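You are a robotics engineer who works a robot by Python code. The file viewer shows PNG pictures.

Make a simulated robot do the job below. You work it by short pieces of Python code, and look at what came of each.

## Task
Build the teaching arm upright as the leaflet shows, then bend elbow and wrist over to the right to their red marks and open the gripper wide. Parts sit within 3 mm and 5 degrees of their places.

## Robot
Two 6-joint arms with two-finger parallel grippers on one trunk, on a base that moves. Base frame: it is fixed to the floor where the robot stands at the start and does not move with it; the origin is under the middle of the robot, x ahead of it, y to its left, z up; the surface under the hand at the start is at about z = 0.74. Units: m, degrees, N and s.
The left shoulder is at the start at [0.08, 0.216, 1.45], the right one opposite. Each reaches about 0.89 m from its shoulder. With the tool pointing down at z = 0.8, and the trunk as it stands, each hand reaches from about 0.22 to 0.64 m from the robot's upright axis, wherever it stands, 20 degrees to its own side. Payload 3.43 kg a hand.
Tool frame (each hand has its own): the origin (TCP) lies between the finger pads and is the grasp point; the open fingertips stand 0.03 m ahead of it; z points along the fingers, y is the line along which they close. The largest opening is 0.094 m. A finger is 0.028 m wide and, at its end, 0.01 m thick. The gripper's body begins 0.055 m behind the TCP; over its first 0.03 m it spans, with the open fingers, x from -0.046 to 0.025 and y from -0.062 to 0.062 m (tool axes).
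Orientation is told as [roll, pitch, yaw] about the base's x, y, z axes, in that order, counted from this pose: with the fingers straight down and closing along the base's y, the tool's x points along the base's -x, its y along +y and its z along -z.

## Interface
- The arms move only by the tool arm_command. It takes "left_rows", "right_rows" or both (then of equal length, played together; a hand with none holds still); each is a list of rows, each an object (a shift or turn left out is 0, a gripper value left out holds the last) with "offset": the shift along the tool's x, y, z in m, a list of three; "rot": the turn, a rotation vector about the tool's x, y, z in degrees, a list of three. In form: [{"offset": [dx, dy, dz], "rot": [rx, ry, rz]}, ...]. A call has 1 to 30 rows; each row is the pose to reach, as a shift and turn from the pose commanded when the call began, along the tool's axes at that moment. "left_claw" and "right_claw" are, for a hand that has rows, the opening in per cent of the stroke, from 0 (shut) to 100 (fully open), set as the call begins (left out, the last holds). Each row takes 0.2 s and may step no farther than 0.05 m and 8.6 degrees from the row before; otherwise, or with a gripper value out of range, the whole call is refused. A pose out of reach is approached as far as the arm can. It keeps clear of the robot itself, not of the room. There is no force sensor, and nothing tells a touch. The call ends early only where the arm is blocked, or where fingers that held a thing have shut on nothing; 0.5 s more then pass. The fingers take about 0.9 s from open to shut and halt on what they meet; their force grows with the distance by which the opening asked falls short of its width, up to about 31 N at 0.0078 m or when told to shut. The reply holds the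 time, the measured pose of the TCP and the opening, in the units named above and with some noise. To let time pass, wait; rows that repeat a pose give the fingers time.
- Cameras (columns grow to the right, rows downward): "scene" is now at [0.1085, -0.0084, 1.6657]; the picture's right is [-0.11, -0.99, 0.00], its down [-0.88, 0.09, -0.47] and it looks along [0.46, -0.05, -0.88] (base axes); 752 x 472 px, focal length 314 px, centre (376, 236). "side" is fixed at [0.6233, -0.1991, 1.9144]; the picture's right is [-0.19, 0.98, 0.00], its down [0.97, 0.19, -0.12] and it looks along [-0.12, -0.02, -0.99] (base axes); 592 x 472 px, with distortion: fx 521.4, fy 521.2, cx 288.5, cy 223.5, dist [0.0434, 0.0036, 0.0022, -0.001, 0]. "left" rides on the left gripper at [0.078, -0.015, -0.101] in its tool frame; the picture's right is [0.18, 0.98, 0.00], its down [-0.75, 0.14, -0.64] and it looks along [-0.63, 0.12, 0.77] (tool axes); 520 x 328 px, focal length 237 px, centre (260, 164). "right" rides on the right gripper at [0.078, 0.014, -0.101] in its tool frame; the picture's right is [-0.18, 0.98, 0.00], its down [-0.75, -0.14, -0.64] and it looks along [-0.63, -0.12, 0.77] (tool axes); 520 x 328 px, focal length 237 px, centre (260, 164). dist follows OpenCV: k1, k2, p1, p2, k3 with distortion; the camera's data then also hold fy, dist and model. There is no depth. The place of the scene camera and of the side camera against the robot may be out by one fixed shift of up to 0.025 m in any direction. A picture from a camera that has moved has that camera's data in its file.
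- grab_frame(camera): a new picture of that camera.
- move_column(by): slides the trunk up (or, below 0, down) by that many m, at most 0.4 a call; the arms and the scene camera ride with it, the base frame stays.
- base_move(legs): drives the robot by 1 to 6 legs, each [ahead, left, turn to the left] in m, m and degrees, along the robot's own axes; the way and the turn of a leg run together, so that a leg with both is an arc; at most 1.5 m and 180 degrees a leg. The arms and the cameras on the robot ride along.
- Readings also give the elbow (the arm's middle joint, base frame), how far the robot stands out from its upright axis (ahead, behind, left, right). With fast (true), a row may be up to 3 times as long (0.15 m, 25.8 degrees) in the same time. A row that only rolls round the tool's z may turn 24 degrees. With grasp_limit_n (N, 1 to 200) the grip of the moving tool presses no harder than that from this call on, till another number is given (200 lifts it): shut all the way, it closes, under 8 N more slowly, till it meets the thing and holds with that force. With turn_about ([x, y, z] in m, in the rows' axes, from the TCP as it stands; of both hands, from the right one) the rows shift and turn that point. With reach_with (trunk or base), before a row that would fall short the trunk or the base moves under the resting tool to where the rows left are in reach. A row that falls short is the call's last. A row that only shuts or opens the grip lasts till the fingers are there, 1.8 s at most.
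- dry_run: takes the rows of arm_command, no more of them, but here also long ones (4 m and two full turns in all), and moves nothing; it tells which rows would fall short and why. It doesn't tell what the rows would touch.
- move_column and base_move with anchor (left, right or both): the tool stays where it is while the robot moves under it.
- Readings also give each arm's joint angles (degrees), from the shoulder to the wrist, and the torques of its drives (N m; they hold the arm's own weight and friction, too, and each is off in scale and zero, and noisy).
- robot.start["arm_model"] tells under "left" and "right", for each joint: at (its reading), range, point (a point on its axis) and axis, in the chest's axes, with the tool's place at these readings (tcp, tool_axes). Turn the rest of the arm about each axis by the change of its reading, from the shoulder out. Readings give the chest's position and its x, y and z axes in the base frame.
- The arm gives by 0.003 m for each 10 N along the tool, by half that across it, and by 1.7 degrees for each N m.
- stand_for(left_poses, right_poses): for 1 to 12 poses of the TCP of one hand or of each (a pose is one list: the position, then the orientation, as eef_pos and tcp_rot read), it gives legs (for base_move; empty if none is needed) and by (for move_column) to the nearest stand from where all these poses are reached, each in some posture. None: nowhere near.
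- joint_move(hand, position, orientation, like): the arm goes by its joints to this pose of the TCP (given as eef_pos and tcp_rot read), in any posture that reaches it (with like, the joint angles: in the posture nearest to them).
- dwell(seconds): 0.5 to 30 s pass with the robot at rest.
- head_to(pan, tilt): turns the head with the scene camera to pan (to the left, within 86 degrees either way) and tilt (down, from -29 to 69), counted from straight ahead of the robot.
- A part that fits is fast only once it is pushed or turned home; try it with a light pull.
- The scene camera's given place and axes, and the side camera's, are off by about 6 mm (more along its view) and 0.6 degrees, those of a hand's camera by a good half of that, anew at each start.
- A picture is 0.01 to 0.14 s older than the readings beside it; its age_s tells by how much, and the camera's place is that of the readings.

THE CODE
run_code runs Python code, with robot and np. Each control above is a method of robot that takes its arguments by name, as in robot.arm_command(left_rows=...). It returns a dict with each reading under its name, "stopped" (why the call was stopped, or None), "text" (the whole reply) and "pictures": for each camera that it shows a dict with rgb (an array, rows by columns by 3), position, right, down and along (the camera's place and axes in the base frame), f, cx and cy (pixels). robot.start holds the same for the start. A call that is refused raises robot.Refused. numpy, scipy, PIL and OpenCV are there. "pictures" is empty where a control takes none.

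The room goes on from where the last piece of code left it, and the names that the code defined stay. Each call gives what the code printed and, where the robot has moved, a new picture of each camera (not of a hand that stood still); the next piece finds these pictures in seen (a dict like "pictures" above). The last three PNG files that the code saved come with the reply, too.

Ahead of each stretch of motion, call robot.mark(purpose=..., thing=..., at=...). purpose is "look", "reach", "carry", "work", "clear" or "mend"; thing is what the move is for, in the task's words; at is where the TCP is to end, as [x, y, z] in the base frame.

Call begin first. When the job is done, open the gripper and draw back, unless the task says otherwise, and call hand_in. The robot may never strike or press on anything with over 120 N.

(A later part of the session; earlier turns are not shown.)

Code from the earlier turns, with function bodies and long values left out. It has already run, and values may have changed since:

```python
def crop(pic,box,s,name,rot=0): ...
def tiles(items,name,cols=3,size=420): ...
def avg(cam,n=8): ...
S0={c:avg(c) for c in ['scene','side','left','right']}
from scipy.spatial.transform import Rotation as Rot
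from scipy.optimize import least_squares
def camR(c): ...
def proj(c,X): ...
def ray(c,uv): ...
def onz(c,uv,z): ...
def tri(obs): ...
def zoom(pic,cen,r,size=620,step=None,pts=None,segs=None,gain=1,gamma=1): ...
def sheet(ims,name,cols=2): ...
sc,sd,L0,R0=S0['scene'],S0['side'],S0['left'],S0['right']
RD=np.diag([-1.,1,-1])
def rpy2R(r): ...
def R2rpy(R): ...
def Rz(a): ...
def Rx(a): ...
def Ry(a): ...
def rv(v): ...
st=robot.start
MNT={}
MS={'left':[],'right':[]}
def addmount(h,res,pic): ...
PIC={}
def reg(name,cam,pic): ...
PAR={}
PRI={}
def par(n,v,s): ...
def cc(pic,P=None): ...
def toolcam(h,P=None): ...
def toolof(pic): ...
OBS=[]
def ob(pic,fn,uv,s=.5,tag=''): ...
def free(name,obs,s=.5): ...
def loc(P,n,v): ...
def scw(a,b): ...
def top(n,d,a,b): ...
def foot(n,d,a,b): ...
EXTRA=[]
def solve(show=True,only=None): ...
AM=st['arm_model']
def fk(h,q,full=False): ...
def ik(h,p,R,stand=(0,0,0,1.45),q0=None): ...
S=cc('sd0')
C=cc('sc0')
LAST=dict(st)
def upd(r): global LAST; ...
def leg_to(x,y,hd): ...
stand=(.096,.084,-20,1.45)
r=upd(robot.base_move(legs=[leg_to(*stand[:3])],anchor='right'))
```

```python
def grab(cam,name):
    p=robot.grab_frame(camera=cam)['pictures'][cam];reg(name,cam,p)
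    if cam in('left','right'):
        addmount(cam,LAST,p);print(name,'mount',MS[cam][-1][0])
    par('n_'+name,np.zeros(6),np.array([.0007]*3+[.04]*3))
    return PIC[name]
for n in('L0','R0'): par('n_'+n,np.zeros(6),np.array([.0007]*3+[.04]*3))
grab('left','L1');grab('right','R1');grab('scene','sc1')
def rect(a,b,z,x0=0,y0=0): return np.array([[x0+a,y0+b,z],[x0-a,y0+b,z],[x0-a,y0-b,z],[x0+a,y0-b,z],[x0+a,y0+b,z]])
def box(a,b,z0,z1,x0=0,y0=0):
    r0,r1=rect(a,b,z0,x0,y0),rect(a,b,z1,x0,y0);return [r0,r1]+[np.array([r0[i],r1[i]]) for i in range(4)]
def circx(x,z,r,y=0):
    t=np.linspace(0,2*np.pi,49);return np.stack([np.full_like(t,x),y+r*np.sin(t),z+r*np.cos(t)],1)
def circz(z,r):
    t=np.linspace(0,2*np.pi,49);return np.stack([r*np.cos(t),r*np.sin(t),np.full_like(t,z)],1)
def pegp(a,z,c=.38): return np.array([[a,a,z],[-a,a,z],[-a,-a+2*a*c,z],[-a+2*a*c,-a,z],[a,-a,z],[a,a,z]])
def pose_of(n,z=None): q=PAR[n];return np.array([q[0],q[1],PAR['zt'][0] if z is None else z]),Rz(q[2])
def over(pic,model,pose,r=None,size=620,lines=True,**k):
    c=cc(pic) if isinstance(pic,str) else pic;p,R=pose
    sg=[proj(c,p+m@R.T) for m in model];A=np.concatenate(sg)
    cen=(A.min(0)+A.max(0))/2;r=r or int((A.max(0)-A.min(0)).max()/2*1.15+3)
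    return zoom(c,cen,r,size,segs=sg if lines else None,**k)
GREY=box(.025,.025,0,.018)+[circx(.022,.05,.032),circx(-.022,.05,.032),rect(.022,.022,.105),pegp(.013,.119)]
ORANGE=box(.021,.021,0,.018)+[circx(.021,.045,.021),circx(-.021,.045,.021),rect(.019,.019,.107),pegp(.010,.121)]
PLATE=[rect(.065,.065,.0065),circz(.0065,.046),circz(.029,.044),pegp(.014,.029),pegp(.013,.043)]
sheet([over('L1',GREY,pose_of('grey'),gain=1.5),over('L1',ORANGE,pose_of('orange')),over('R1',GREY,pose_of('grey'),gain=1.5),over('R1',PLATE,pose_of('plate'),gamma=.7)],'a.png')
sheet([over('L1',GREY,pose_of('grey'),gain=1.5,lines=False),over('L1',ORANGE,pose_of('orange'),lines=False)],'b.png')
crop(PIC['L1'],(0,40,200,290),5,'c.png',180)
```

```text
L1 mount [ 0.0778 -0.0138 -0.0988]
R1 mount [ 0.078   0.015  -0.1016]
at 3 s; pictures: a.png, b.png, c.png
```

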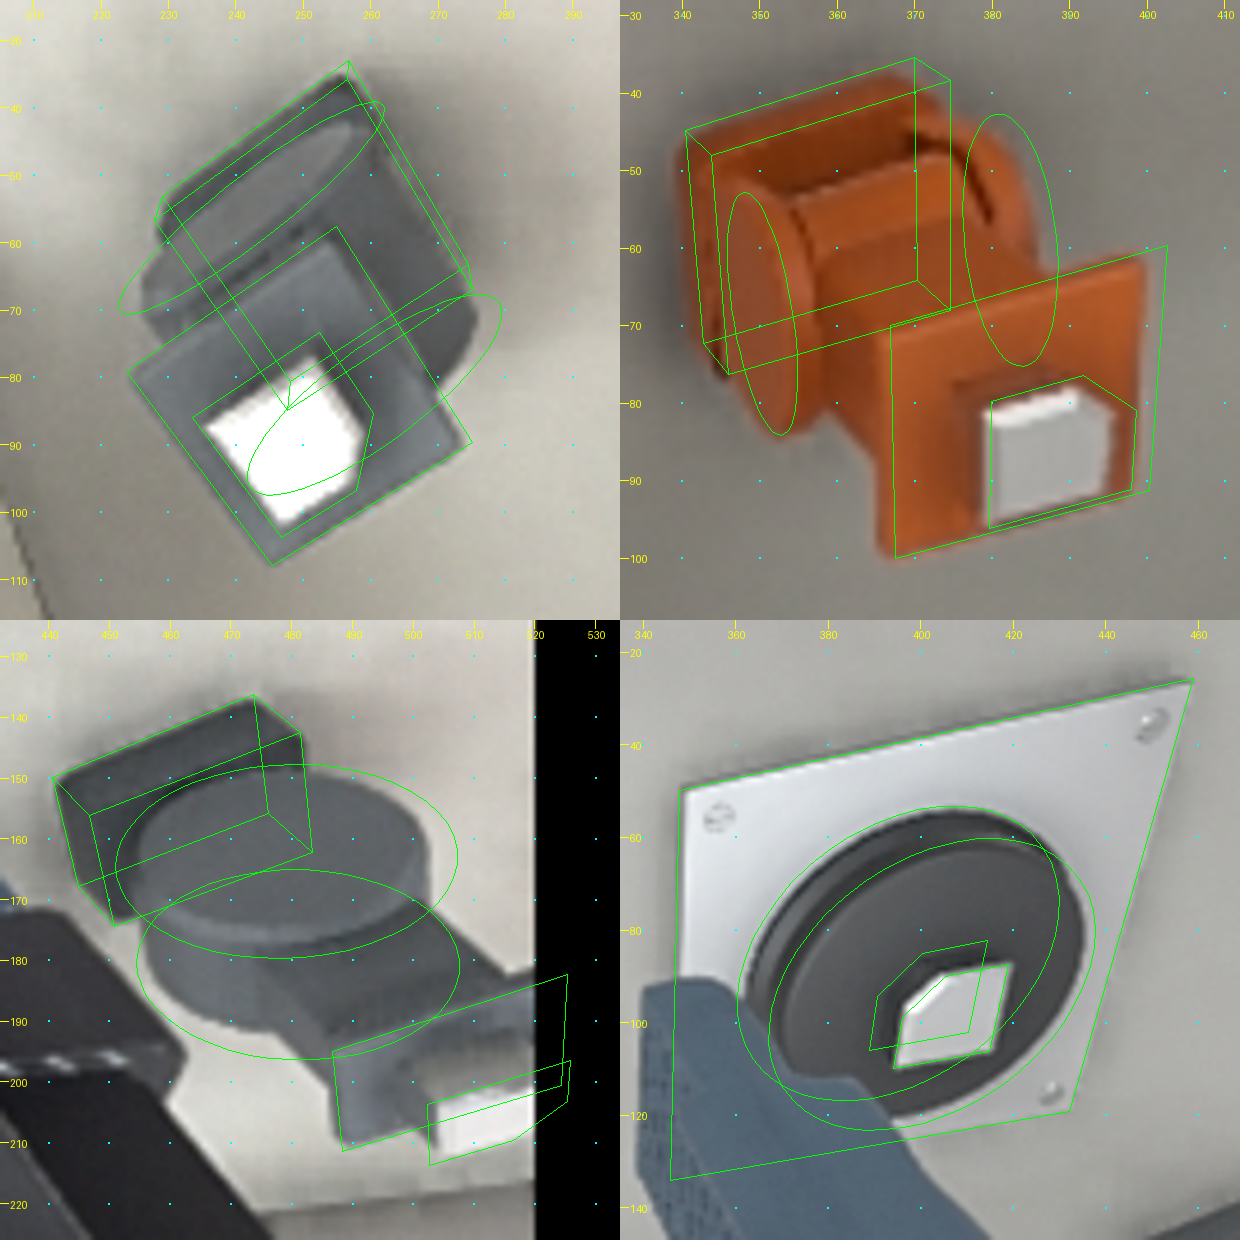

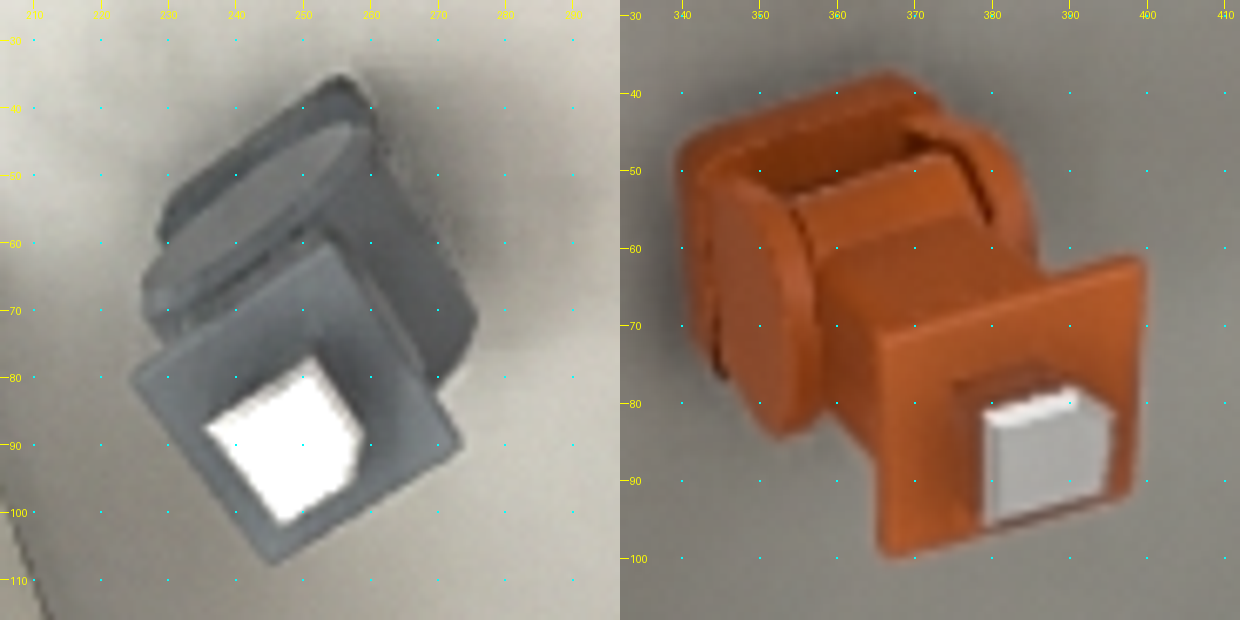

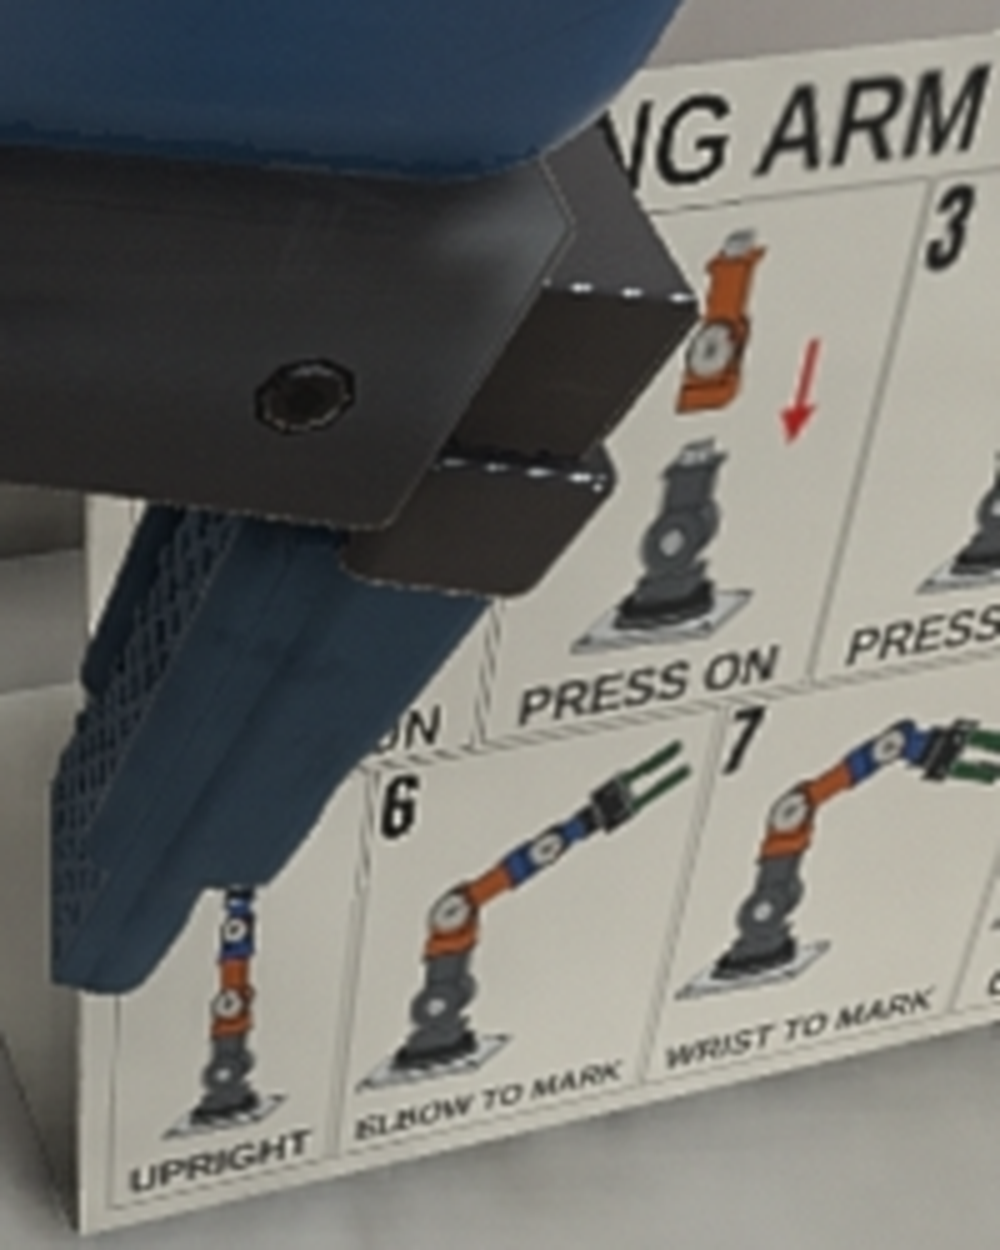

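```python
from scipy.spatial.transform import Slerp
from scipy.ndimage import gaussian_filter1d
NOM={'left':np.array([.078,-.015,-.101]),'right':np.array([.078,.014,-.101])}
def addmount(h,res,pic):
    R=rpy2R(res[h+'_tcp_rot']);p=np.array(res[h+'_eef_pos'])
    MS[h].append((R.T@(pic['position']-p),R.T@camR(pic)))
    MNT[h]=(NOM[h],Rot.from_matrix([m[1] for m in MS[h]]).mean().as_matrix())
for h in MNT: MNT[h]=(NOM[h],MNT[h][1])
for p,a,b,uv in[('L1',1,1,(224.2,80.3)),('L1',1,-1,(253.4,59.5)),('L1',-1,-1,(274,90.6)),('L1',-1,1,(245.3,108.6))]: ob(p,top('grey','g_d',a,b),uv,.5,'gtop')
for p,a,b,uv in[('L1',1,-1,(255.7,34.3))]: ob(p,foot('grey','g_f',a,b),uv,.7,'gfoot')
for p,a,b,uv in[('L1',1,-1,(365.8,71.8)),('L1',-1,-1,(400,61.3)),('L1',-1,1,(398,92)),('L1',1,1,(365.8,100.3))]: ob(p,top('orange','o_d',a,b),uv,.5,'otop')
for p,a,b,uv in[('L1',1,-1,(338.7,46)),('L1',-1,-1,(367.5,36.3))]: ob(p,foot('orange','o_f',a,b),uv,.8,'ofoot')
for p,a,b,uv in[('R1',-1,-1,(356.2,55.9)),('R1',-1,1,(449.8,35.8)),('R1',1,1,(428.2,115.4))]: ob(p,scw(a,b),uv,.4,'screw')
solve(show=['t_left','r_left','t_right','r_right','plate','zt','grey','g_d','orange','o_d','n_L0','n_L1','n_R0','n_R1'])
def truetool(name):
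    c=cc(name);t=toolcam(c['cam']);R=camR(c)@camR(t).T
    return c['position']-R@t['position'],R
CMD={'left':toolof('L1'),'right':toolof('R1')}
def plan(h,wps,v=.035,w=7.5,blend=.0,nmin=3,n=None):
    P=[CMD[h]]+[(np.array(p,float),R) for p,R in wps]
    cost=[max(np.linalg.norm(b[0]-a[0])/v,np.degrees(Rot.from_matrix(b[1]@a[1].T).magnitude())/w,1e-4) for a,b in zip(P,P[1:])]
    s=np.r_[0,np.cumsum(cost)];N=600;u=np.linspace(0,s[-1],N)
    pos=np.stack([np.interp(u,s,[p[0][k] for p in P]) for k in range(3)],1)
    q=Slerp(s,Rot.from_matrix([p[1] for p in P]))(u).as_quat()
    for i in range(1,N):
        if q[i]@q[i-1]<0:q[i]*=-1
    X=np.c_[pos,q]
    if blend>0:
        E=np.r_[2*X[0]-X[:0:-1],X,2*X[-1]-X[-2::-1]];X=gaussian_filter1d(E,blend/s[-1]*N,axis=0)[N-1:2*N-1]
    n=n or max(nmin,int(np.ceil(s[-1]+2)))
    vel=np.minimum(1,np.minimum(np.arange(n)+.8,n-np.arange(n)-.4)/2.4);f=np.cumsum(vel)/vel.sum()
    Y=np.stack([np.interp(f,np.linspace(0,1,N),X[:,k]) for k in range(7)],1)
    return [(y[:3],Rot.from_quat(y[3:]).as_matrix()) for y in Y]
def torows(h,poses):
    p0,R0_=CMD[h]
    return [dict(offset=[float(x) for x in R0_.T@(p-p0)],rot=[float(x) for x in Rot.from_matrix(R0_.T@R).as_rotvec(degrees=True)]) for p,R in poses]
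def brief(r,h):
    print('t',r.get('time_s'),'stopped',r['stopped'],h,r[h+'_eef_pos'],r[h+'_tcp_rot'],'open',r[h+'_opening'],'\n  q',r[h+'_joint angles'],'tau',r[h+'_joint torques'],'chest',r['chest position'],'cmd',CMD[h][0],R2rpy(CMD[h][1]).round(1))
def run(plans,claw=None,**k):
    kw={h+'_rows':torows(h,ps) for h,ps in plans.items()}
    for h,c in (claw or {}).items(): kw[h+'_claw']=c
    r=upd(robot.arm_command(**kw,**k))
    for h,ps in plans.items(): CMD[h]=ps[-1];brief(r,h)
    if r['stopped']: print(r['text'])
    return r
def go(h,wps,claw=None,kw={},**k): return run({h:plan(h,wps,**k)},None if claw is None else {h:claw},**kw)
def dry(h,wps,**k): print(robot.dry_run(**{h+'_rows':torows(h,plan(h,wps,**k))})['text'])
def down(y): return rpy2R([0,0,y])
g=PAR['grey'];wp=[([g[0],g[1],.94],down(g[2]-270)),([g[0],g[1],.90],down(g[2]-270))]
dry('left',wp+[([g[0],g[1],.82],down(g[2]-270))])
robot.mark(purpose='reach',thing='grey shoulder part of the teaching arm',at=[float(g[0]),float(g[1]),.825])
r=go('left',wp,blend=1.);print(r['text'],r['pictures'].keys())
```

```text
t_left [-0.0033  0.0014  0.0007] +- [0.0004 0.0006 0.0014]
r_left [ 0.2776  0.0801 -0.0351] +- [0.1743 0.1346 0.0789]
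t_right [-0.0003  0.0006  0.0019] +- [0.0003 0.0006 0.0014]
r_right [-0.0804 -0.1173 -0.2418] +- [0.1677 0.119  0.0809]
plate [ 0.5548 -0.0836  1.3793] +- [0.0011 0.0006 0.1373]
zt [0.7351] +- [0.0022]
grey [  0.7042   0.0523 203.9218] +- [0.0013 0.0007 0.4707]
g_d [0.0217 0.1056] +- [0.0002 0.0013]
orange [  0.7251   0.2093 -82.2292] +- [0.0015 0.001  0.491 ]
o_d [0.0188 0.1082] +- [0.0002 0.0013]
n_L0 [ 0.0002 -0.0001 -0.     -0.0042 -0.0043 -0.0018] +- [0.0006 0.0006 0.0006 0.0387 0.0389 0.0388]
n_R0 [ 0.0002  0.0003  0.      0.0052  0.0005 -0.0039] +- [0.0005 0.0006 0.0006 0.0388 0.0386 0.0389]
n_L1 [-0.0005  0.0005  0.0002  0.0136  0.0064  0.0014] +- [0.0006 0.0006 0.0006 0.0399 0.0394 0.0395]
n_R1 [ 0.0001 -0.0006 -0.0001 -0.0105 -0.0019 -0.004 ] +- [0.0005 0.0006 0.0006 0.0393 0.0388 0.0392]
rms 0.3687594503820808
every row is in reach
t 5.7 stopped None left [0.7027, 0.0512, 0.9008] [-0.2, 0.2, -66.1] open 0.094 
  q [-4.3, 24.8, 0.0, 66.4, 0.0, -91.4, -41.6] tau [-0.31, 16.29, 0.23, 6.2, 0.02, 0.02, -0.01] chest [0.0948, 0.084, 1.4493] cmd [0.7042 0.0523 0.9   ] [  0.    0.  -66.1]
time_s: 5.7
left_eef_pos: [0.7027, 0.0512, 0.9008]
left_tcp_rot: [-0.2, 0.2, -66.1]
left_opening: 0.094
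left_joint angles: [-4.3, 24.8, 0.0, 66.4, 0.0, -91.4, -41.6]
left_joint torques: [-0.31, 16.29, 0.23, 6.2, 0.02, 0.02, -0.01]
left_elbow: [0.413, 0.1806, 1.1371]
right_eef_pos: [0.4642, -0.2601, 0.9713]
right_tcp_rot: [0.0, 0.0, 0.0]
right_opening: 0.0937
right_joint angles: [-2.9, 6.4, 0.0, 105.3, 0.0, -111.8, -17.0]
right_joint torques: [-1.39, 10.84, -0.21, 7.2, -0.05, -0.2, 0.17]
right_elbow: [0.1687, -0.1678, 1.0919]
left joints allow a turn about the tool's z of: [130.0, -210.0]
trunk travel left (down, up): [-0.781, 0.059]
robot x, y, heading: [0.0924, 0.0844, -20.1]
stands out: [0.637, 0.395, 0.352, 0.371]
chest position: [0.0948, 0.084, 1.4493]
chest axes: [[0.9393, -0.343, -0.0003], [0.343, 0.9393, 0.0], [0.0003, -0.0001, 1.0]]
head pan, tilt: [-6.1, 62.1] dict_keys([])
at 6 s; pictures: scene, left, side
```

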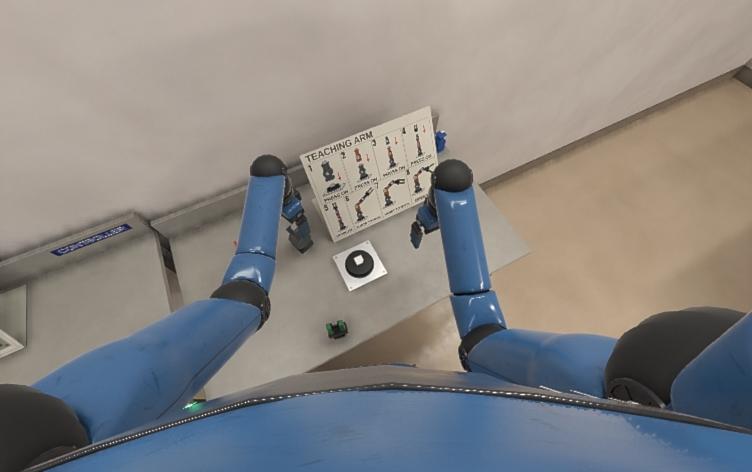

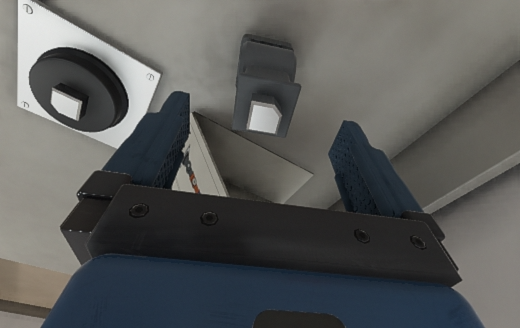

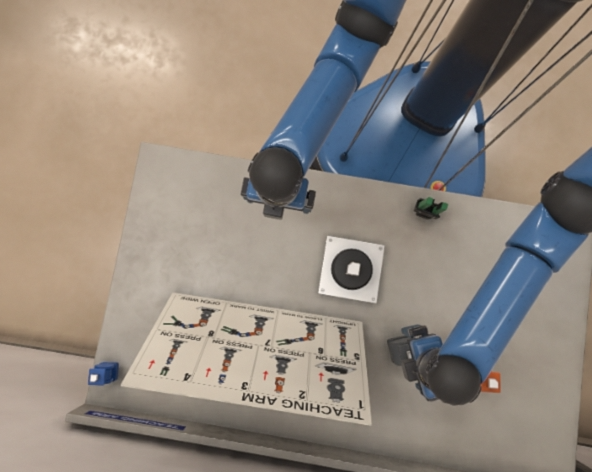

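```python
grab('left','L2');print(toolof('L2')[0],R2rpy(toolof('L2')[1]))
GREY=box(.025,.025,0,.018)+[circx(.021,.05,.028),circx(-.021,.05,.028),rect(.0217,.0217,.1056),pegp(.0115,.119)]
sheet([over('L2',GREY,pose_of('grey'),gain=2),over('L2',GREY,pose_of('grey'),gain=2,lines=False),zoom(PIC['L2'],(85,72),76),zoom(PIC['L2'],(68,103),26,gamma=.7)],'a.png')
```

```text
L2 mount [ 0.0792 -0.0128 -0.1002]
[0.7044 0.0533 0.9   ] [ -0.1963   0.1471 -65.9851]
at 6 s; pictures: a.png
```

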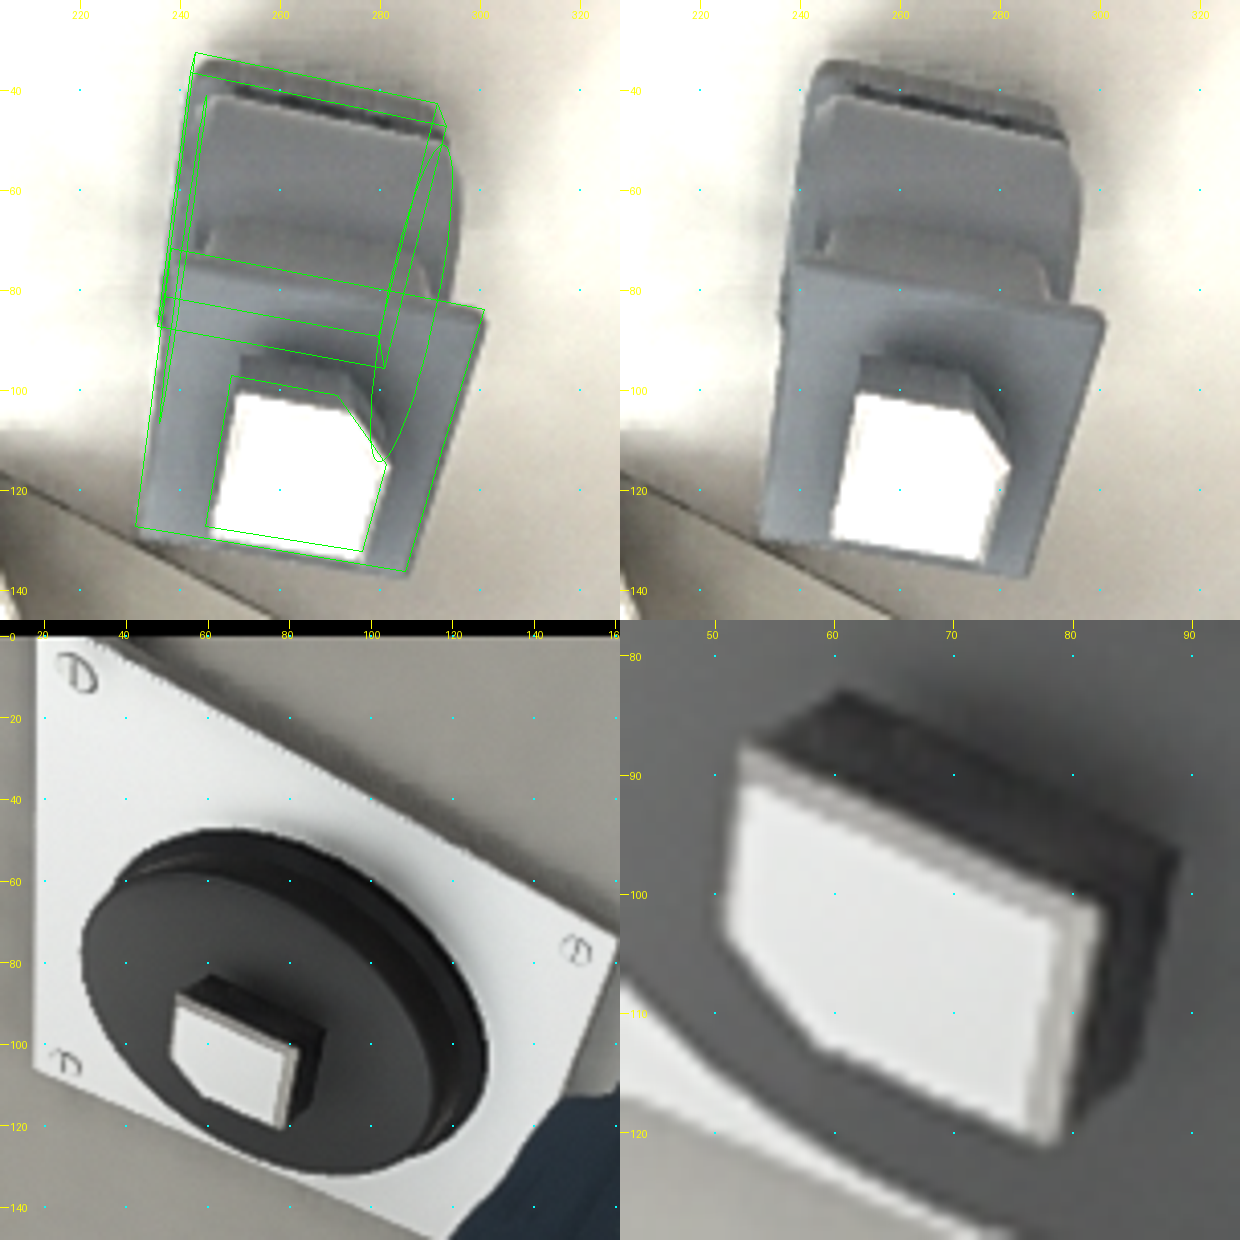

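```python
for p,a,b,uv in[('L2',1,-1,(238.8,73.6)),('L2',-1,-1,(301.8,84.8)),('L2',-1,1,(285.8,137.6)),('L2',1,1,(231.3,129.8))]: ob(p,top('grey','g_d',a,b),uv,.5,'gtop')
for p,a,b,uv in[('L2',1,-1,(242.8,32.7)),('L2',-1,-1,(292,43.5))]: ob(p,foot('grey','g_f',a,b),uv,.8,'gfoot')
for p,a,b,uv in[('L2',-1,1,(27.9,9.1)),('L2',1,1,(150.3,77)),('L2',-1,-1,(24.9,104.7))]: ob(p,scw(a,b),uv,.4,'screw')
ob('L2',lambda P:P['lf_bl'],(195,112),1.5,'lf_bl')
# plate peg: half width, z of foot, z of shoulder, yaw offset
par('peg0',[.014,.766,.778,0],[.005,.02,.02,5])
def pg0(a,b,k): return lambda P:loc(P,'plate',Rz(P['peg0'][3])@np.array([a*P['peg0'][0],b*P['peg0'][0],P['peg0'][k]]))
for p,a,b,k,uv in[('L2',-1,1,2,(52.2,86.8)),('L2',1,1,2,(82.7,100.9)),('L2',1,-1,2,(78.6,121.8)),('L2',-1,1,1,(60.6,82.7)),('L2',1,1,1,(89,96.4)),('L2',1,-1,1,(85.3,115.5))]: ob(p,pg0(a,b,k),uv,.4,'peg0')
solve(show=['t_left','r_left','t_right','r_right','plate','pl_d','peg0','zt','grey','g_d','g_f','orange','o_d','n_L0','n_L1','n_L2','n_R0','n_R1'])
print(truetool('L2')[0],R2rpy(truetool('L2')[1]))
zt=PAR['zt'][0];a,z1,z2,_=PAR['peg0']
PLATE=[rect(.065,.065,PAR['pl_d'][1]-zt),circz(z1-zt,.042),pegp(a,z1-zt),pegp(a,z2-zt)]
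sheet([over('L2',PLATE,pose_of('plate'),gamma=.7),over('R1',PLATE,pose_of('plate'),gamma=.7),over('L2',GREY,pose_of('grey'),gain=2),over('R1',GREY,pose_of('grey'),gain=2)],'a.png')
```

```text
t_left [-0.0033  0.0013  0.0007] +- [0.0003 0.0006 0.0012]
r_left [0.2918 0.0398 0.0116] +- [0.1268 0.1082 0.074 ]
t_right [-0.0003  0.0005  0.002 ] +- [0.0003 0.0006 0.0012]
r_right [-0.1299 -0.1242 -0.2311] +- [0.1386 0.1051 0.0763]
plate [ 0.555  -0.084   1.3535] +- [0.0007 0.0005 0.1191]
pl_d [0.0563 0.7435] +- [0.0001 0.0014]
zt [0.7355] +- [0.0017]
grey [  0.7042   0.0521 204.1736] +- [0.0008 0.0005 0.2929]
g_d [0.0218 0.1055] +- [0.0001 0.001 ]
g_f [0.0253 0.0254] +- [0.0005 0.0004]
orange [  0.7251   0.2088 -82.2681] +- [0.001  0.0008 0.4876]
o_d [0.0188 0.1084] +- [0.0002 0.0012]
n_L0 [ 0.0007 -0.0002  0.0003 -0.0144 -0.0141  0.0082] +- [0.0006 0.0006 0.0006 0.0388 0.0395 0.0384]
n_R0 [ 0.0002  0.0002  0.0001  0.005  -0.0013 -0.0033] +- [0.0005 0.0006 0.0006 0.0386 0.0386 0.0388]
n_L1 [-0.0004  0.0004  0.0004  0.0125  0.0032  0.0008] +- [0.0005 0.0005 0.0006 0.0395 0.039  0.0394]
n_R1 [ 0.0001 -0.0007 -0.0001 -0.0106 -0.0035 -0.0056] +- [0.0005 0.0006 0.0006 0.0393 0.0388 0.0392]
n_L2 [-0.0007  0.0003 -0.0006  0.0163  0.0005 -0.0132] +- [0.0006 0.0006 0.0006 0.0401 0.039  0.0393]
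peg0 [ 0.0134  0.7657  0.7777 -0.1266] +- [0.0001 0.0014 0.0014 0.5869]
rms 0.44061408999744156
  out L2 lf_bl [195. 112.] [-3.4931 -0.4869]
  out L2 peg0 [ 78.6 121.8] [ 0.1047 -0.8017]
[0.7037 0.0536 0.8994] [ -0.1901   0.1623 -65.9983]
at 6 s; pictures: a.png
```

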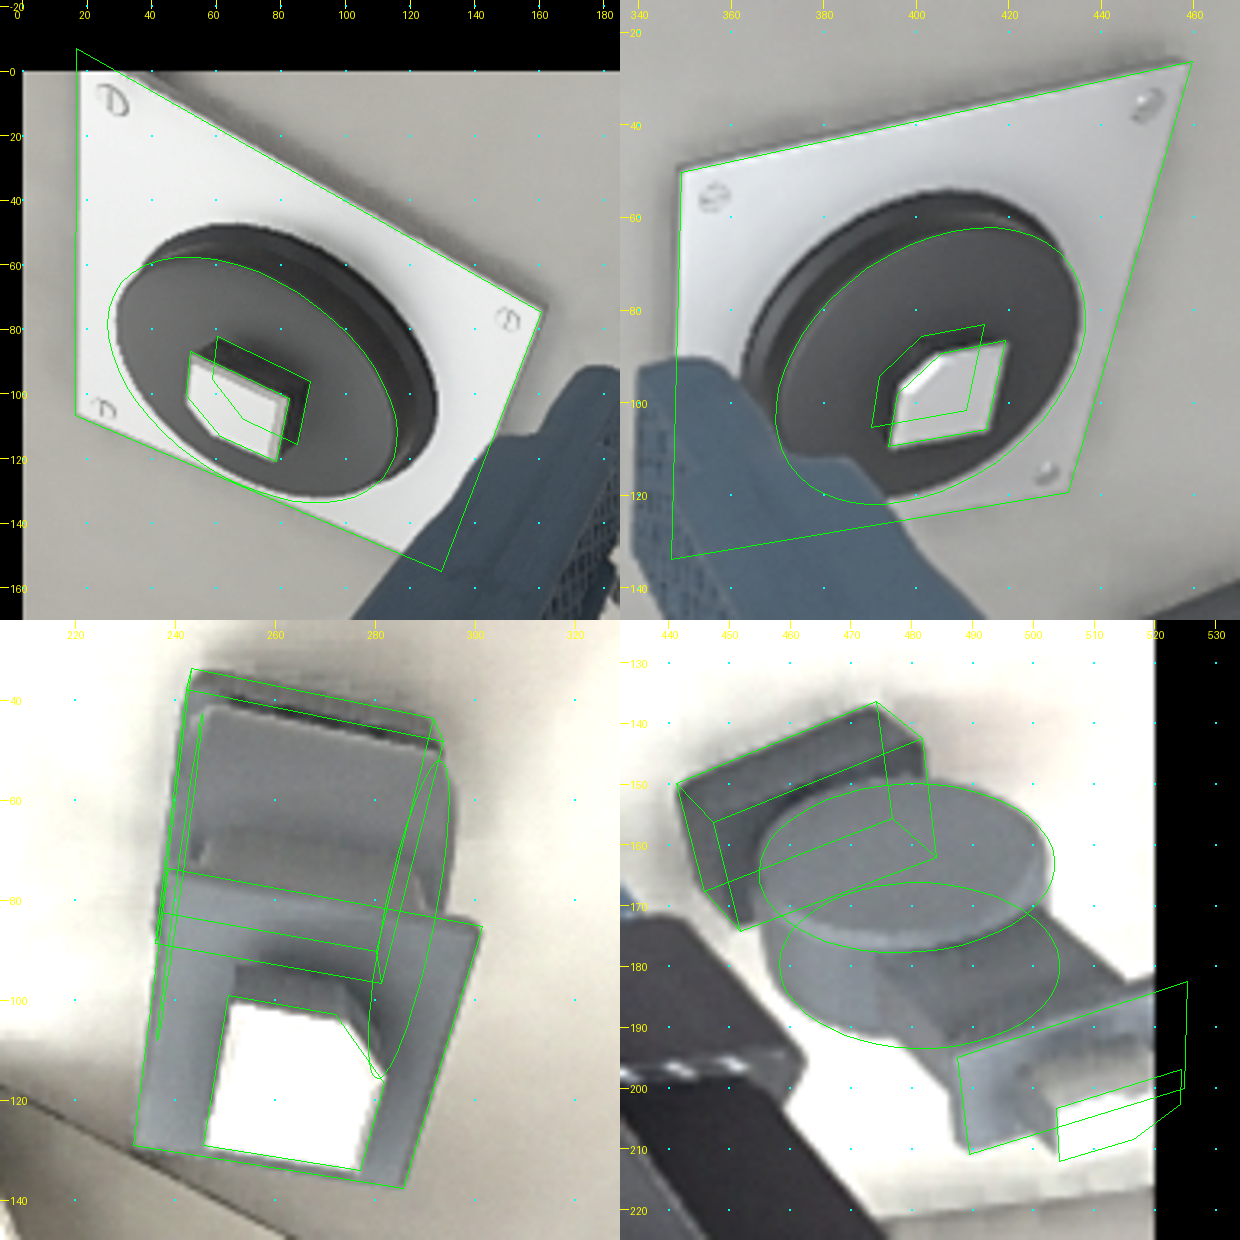

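```python
OBS[:]=[o for o in OBS if not(o[0]=='L2' and o[4]=='lf_bl')]
CMD['left']=truetool('L2');g=PAR['grey']
r=go('left',[([g[0],g[1],zt+.092],down(g[2]-270))],claw=68,v=.025)
r=run({'left':[CMD['left']]},{'left':0})
grab('left','L3');print(toolof('L3')[0],R2rpy(toolof('L3')[1]))
GREY=box(.025,.025,0,.018)+[circx(.022,.05,.028),circx(-.022,.05,.028),rect(.0218,.0218,.1055),pegp(.0115,.1055),pegp(.0115,.1175)]
sheet([over('L3',GREY,pose_of('grey'),gain=2),over('L3',GREY,pose_of('grey'),gain=2,lines=False)],'a.png')
```

```text
t 7.0 stopped None left [0.7029, 0.0503, 0.83] [0.1, -0.1, -66.0] open 0.0641 
  q [-4.4, 28.5, 0.0, 47.2, 0.0, -75.5, -41.5] tau [-0.26, 16.08, 0.51, 5.67, 0.1, -0.1, -0.09] chest [0.0947, 0.084, 1.4493] cmd [0.7042 0.0521 0.8275] [  0.    0.  -65.8]
t 9.0 stopped None left [0.7027, 0.0506, 0.8303] [0.0, -0.1, -66.0] open 0.0479 
  q [-4.4, 28.4, 0.0, 47.4, 0.0, -75.8, -41.5] tau [0.41, 17.32, 0.4, 5.76, 0.1, -0.03, -0.1] chest [0.0949, 0.084, 1.4493] cmd [0.7042 0.0521 0.8275] [  0.    0.  -65.8]
L3 mount [ 0.0782 -0.0151 -0.0997]
[0.7026 0.0507 0.829 ] [  0.0386  -0.0932 -65.9772]
at 9 s; pictures: scene, left, side, a.png
```

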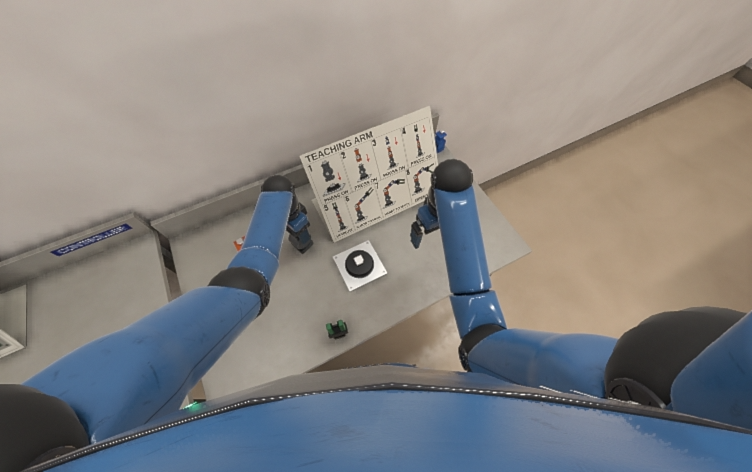

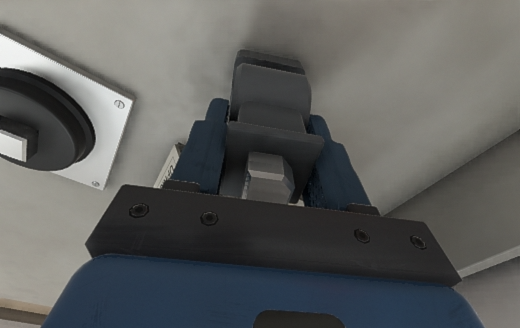

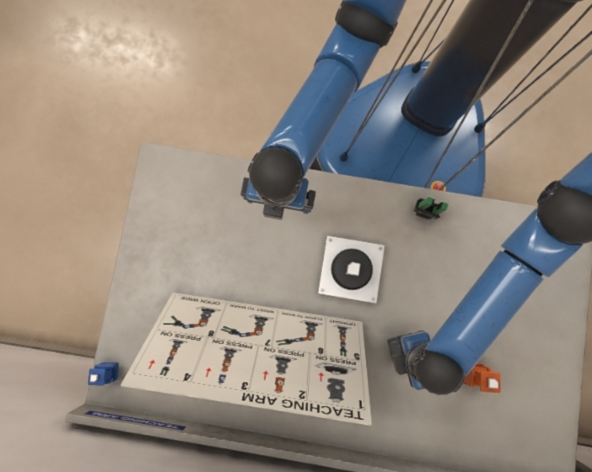

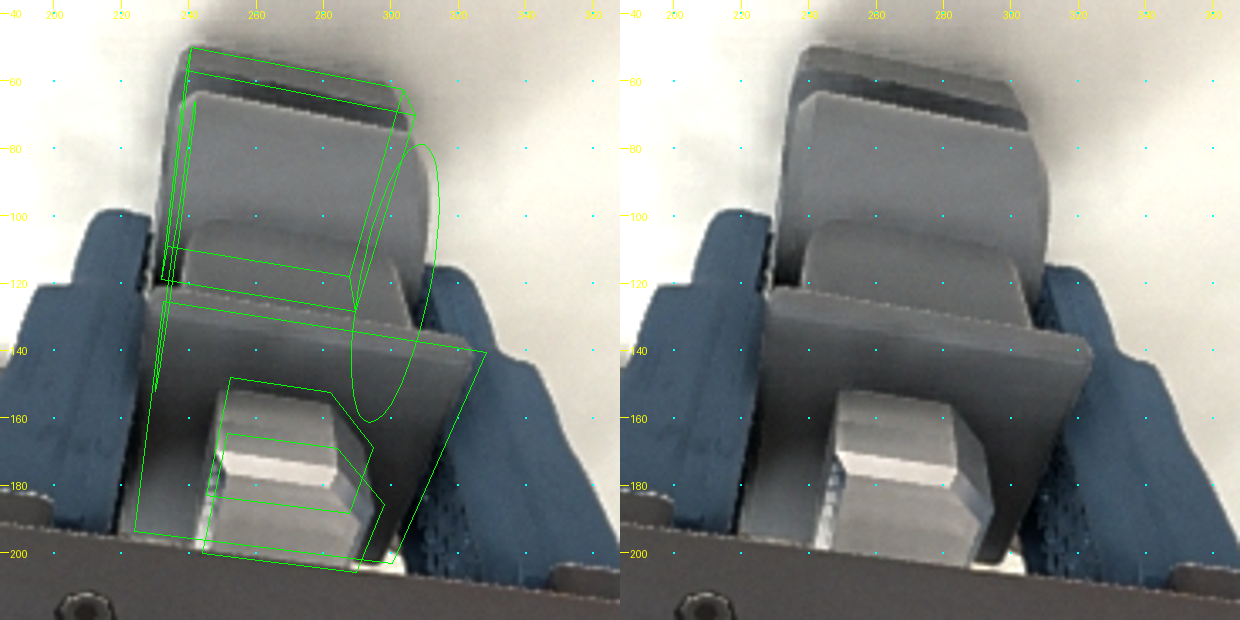

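```python
def tcam(name): return dict(toolcam(PIC[name]['cam']),rgb=PIC[name]['rgb'])
def onplane(c,uv,n,d):
    r=ray(c,uv);n=np.array(n,float);return c['position']+r*(d-n@c['position'])/(n@r)
def pads(o): return [np.array([[.0136,s*o/2,-.03],[.0136,s*o/2,.03],[-.0136,s*o/2,.03],[-.0136,s*o/2,-.03]]) for s in(-1,1)]
T=tcam('L3')
zoom(T,(272,130),85,1100,gain=2.2,segs=[proj(T,m) for m in pads(.0479)]).save('a.png')
zoom(T,(272,130),85,1100,gain=2.2).save('b.png')
for uv in[(228,123),(324.5,139)]: print(onplane(T,uv,[0,0,1],-.011))
for uv in[(249,152.2),(282,156.8)]: print(onplane(T,uv,[0,0,1],-.012))
for uv in[(229,100),(310.5,114)]: print(onplane(T,uv,[0,0,1],.03))
grab('right','R2');sheet([over('R2',GREY,pose_of('grey'),gain=2),zoom(PIC['L3'],(70,120),76)],'c.png')
```

```text
[ 0.0226 -0.022  -0.011 ]
[ 0.0224  0.0221 -0.011 ]
[ 0.0094 -0.0106 -0.012 ]
[ 0.0096  0.0053 -0.012 ]
[ 0.0138 -0.0247  0.03  ]
[0.0139 0.0253 0.03  ]
R2 mount [ 0.0781  0.0149 -0.1016]
at 9 s; pictures: a.png, b.png, c.png
```

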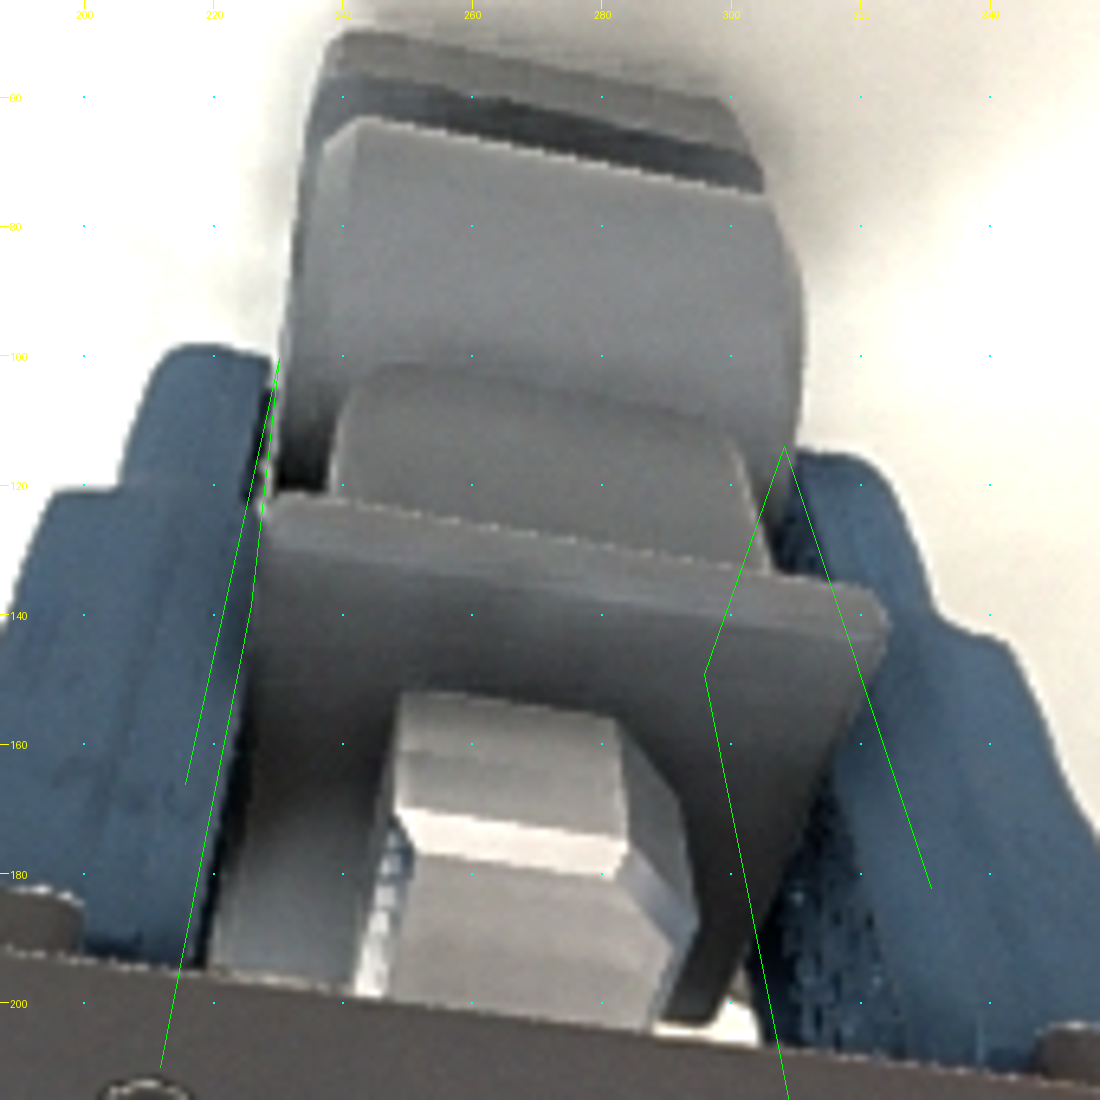

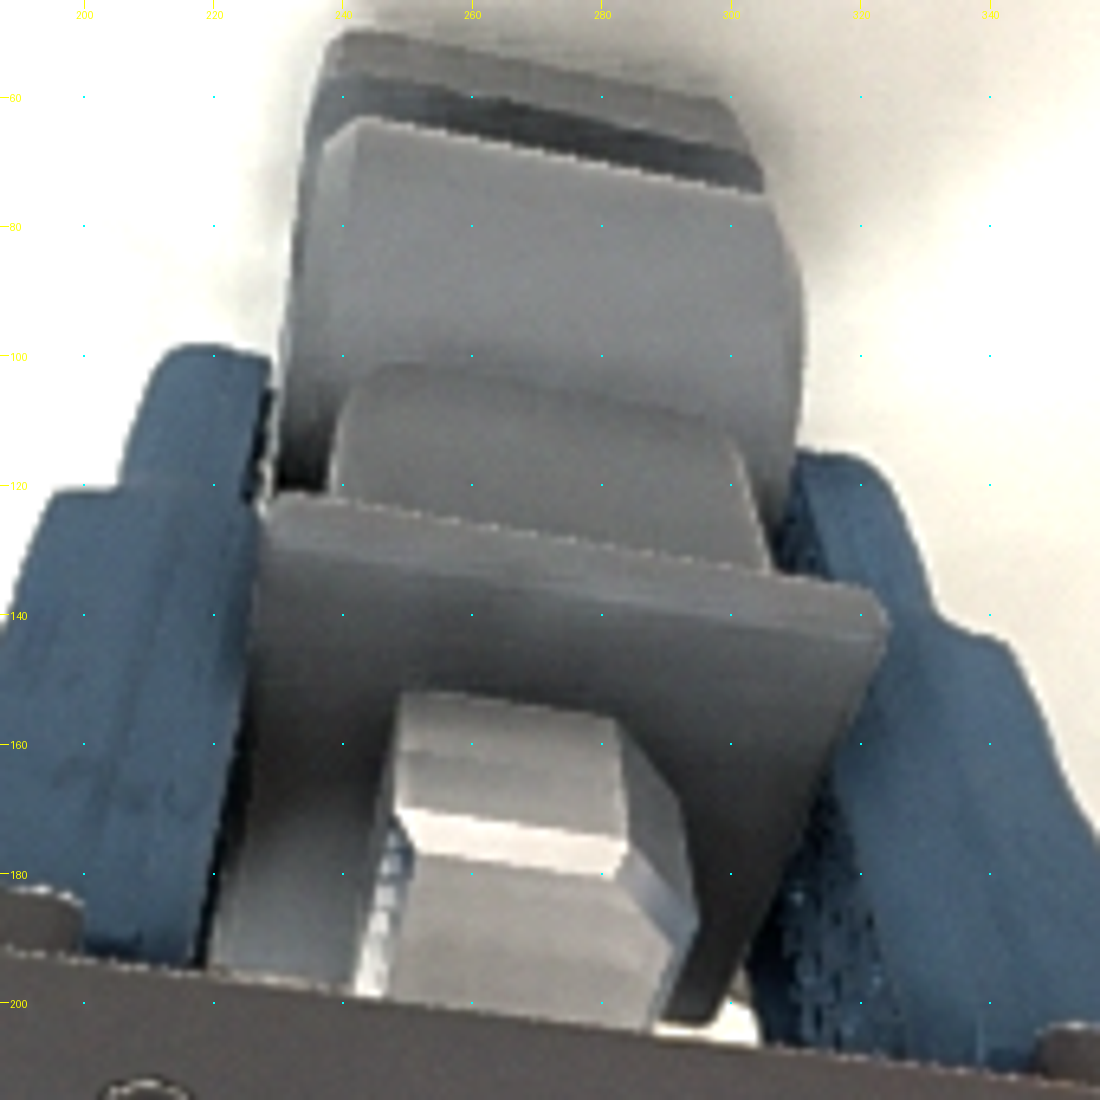

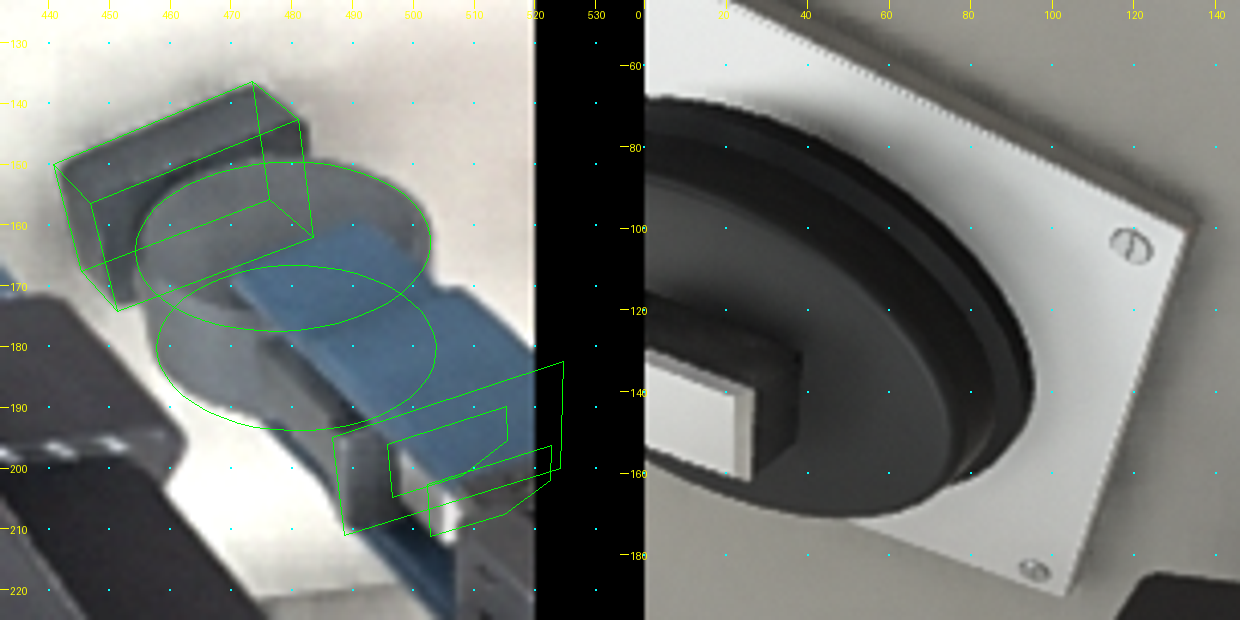

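```python
for p,a,b,uv in[('L3',1,1,(119.4,104.4)),('L3',1,-1,(95.6,184))]: ob(p,scw(a,b),uv,.4,'screw')
for p,a,b,k,uv in[('L3',1,1,2,(26.8,139.3)),('L3',1,-1,2,(26.3,162.2))]: ob(p,pg0(a,b,k),uv,.4,'peg0')
solve(show=['plate','peg0','zt','n_L3','n_L2','t_left','r_left'])
CMD['left']=truetool('L3');print(CMD['left'][0]);zt=PAR['zt'][0]
hg=CMD['left'][0][2]-zt;pl=PAR['plate'];ZS0=PAR['peg0'][1];print('tcp above foot',hg)
p0=CMD['left'][0];y0=R2rpy(CMD['left'][1])[2];y1=pl[2]+90
wp=[(p0+[0,0,.04],down(y0)),([.62,.015,zt+hg+.09],down((y0+y1)/2)),([pl[0],pl[1],ZS0+hg+.045],down(y1)),([pl[0],pl[1],ZS0+hg+.024],down(y1))]
print(len(plan('left',wp,blend=.6,v=.025)));dry('left',wp,blend=.6,v=.025)
robot.mark(purpose='carry',thing='grey shoulder part onto the base peg',at=[float(pl[0]),float(pl[1]),float(ZS0+hg)])
r=go('left',wp,blend=.6,v=.025)
grab('left','L4');grab('right','R4');print(toolof('L4')[0],R2rpy(toolof('L4')[1]))
def held(name,hg,yaw,off=(0,0)):
    p,R=truetool(name);return p+R@np.array([off[0],off[1],hg]),R@RD@Rz(yaw)
H=held('L4',hg,-90)
a,z1,z2,_=PAR['peg0'];PLATE=[rect(.065,.065,PAR['pl_d'][1]-zt),circz(z1-zt,.041),pegp(a,z1-zt),pegp(a,z2-zt)]
sheet([over('L4',GREY,H,gain=2),over('R4',GREY,H,gain=2),over('L4',PLATE,pose_of('plate'),gamma=.6),over('R4',PLATE,pose_of('plate'),gamma=.6)],'a.png')
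```

```text
t_left [-0.0033  0.0013  0.0003] +- [0.0003 0.0005 0.0012]
r_left [ 0.3014  0.023  -0.0039] +- [0.1136 0.1032 0.073 ]
plate [ 0.5544 -0.0839  1.3662] +- [0.0007 0.0005 0.1125]
zt [0.7366] +- [0.0016]
n_L2 [-0.0012 -0.     -0.0002  0.0075  0.0045 -0.0128] +- [0.0005 0.0005 0.0005 0.0389 0.039  0.0391]
peg0 [0.0133 0.7669 0.779  0.0307] +- [0.0001 0.0013 0.0012 0.4613]
n_L3 [ 0.0008  0.0003 -0.0007  0.0069 -0.0091  0.0061] +- [0.0006 0.0006 0.0006 0.0394 0.04   0.0393]
rms 0.41827429517591463
[0.7034 0.0511 0.8284]
tcp above foot 0.09176476396974176
26
every row is in reach
t 14.5 stopped None left [0.5531, -0.0849, 0.8837] [0.2, 0.2, 91.6] open 0.0479 
  q [-27.9, 17.5, 0.0, 74.4, 0.2, -91.8, 139.4] tau [0.27, 14.07, 0.51, 6.95, 0.21, -0.05, -0.13] chest [0.0949, 0.0839, 1.4493] cmd [ 0.5544 -0.0839  0.8826] [ 0.   0.  91.4]
L4 mount [ 0.0765 -0.0149 -0.1003]
R4 mount [ 0.0781  0.0149 -0.1016]
[ 0.5533 -0.0833  0.883 ] [ 0.1336  0.1554 91.4649]
at 15 s; pictures: scene, left, side, a.png
```

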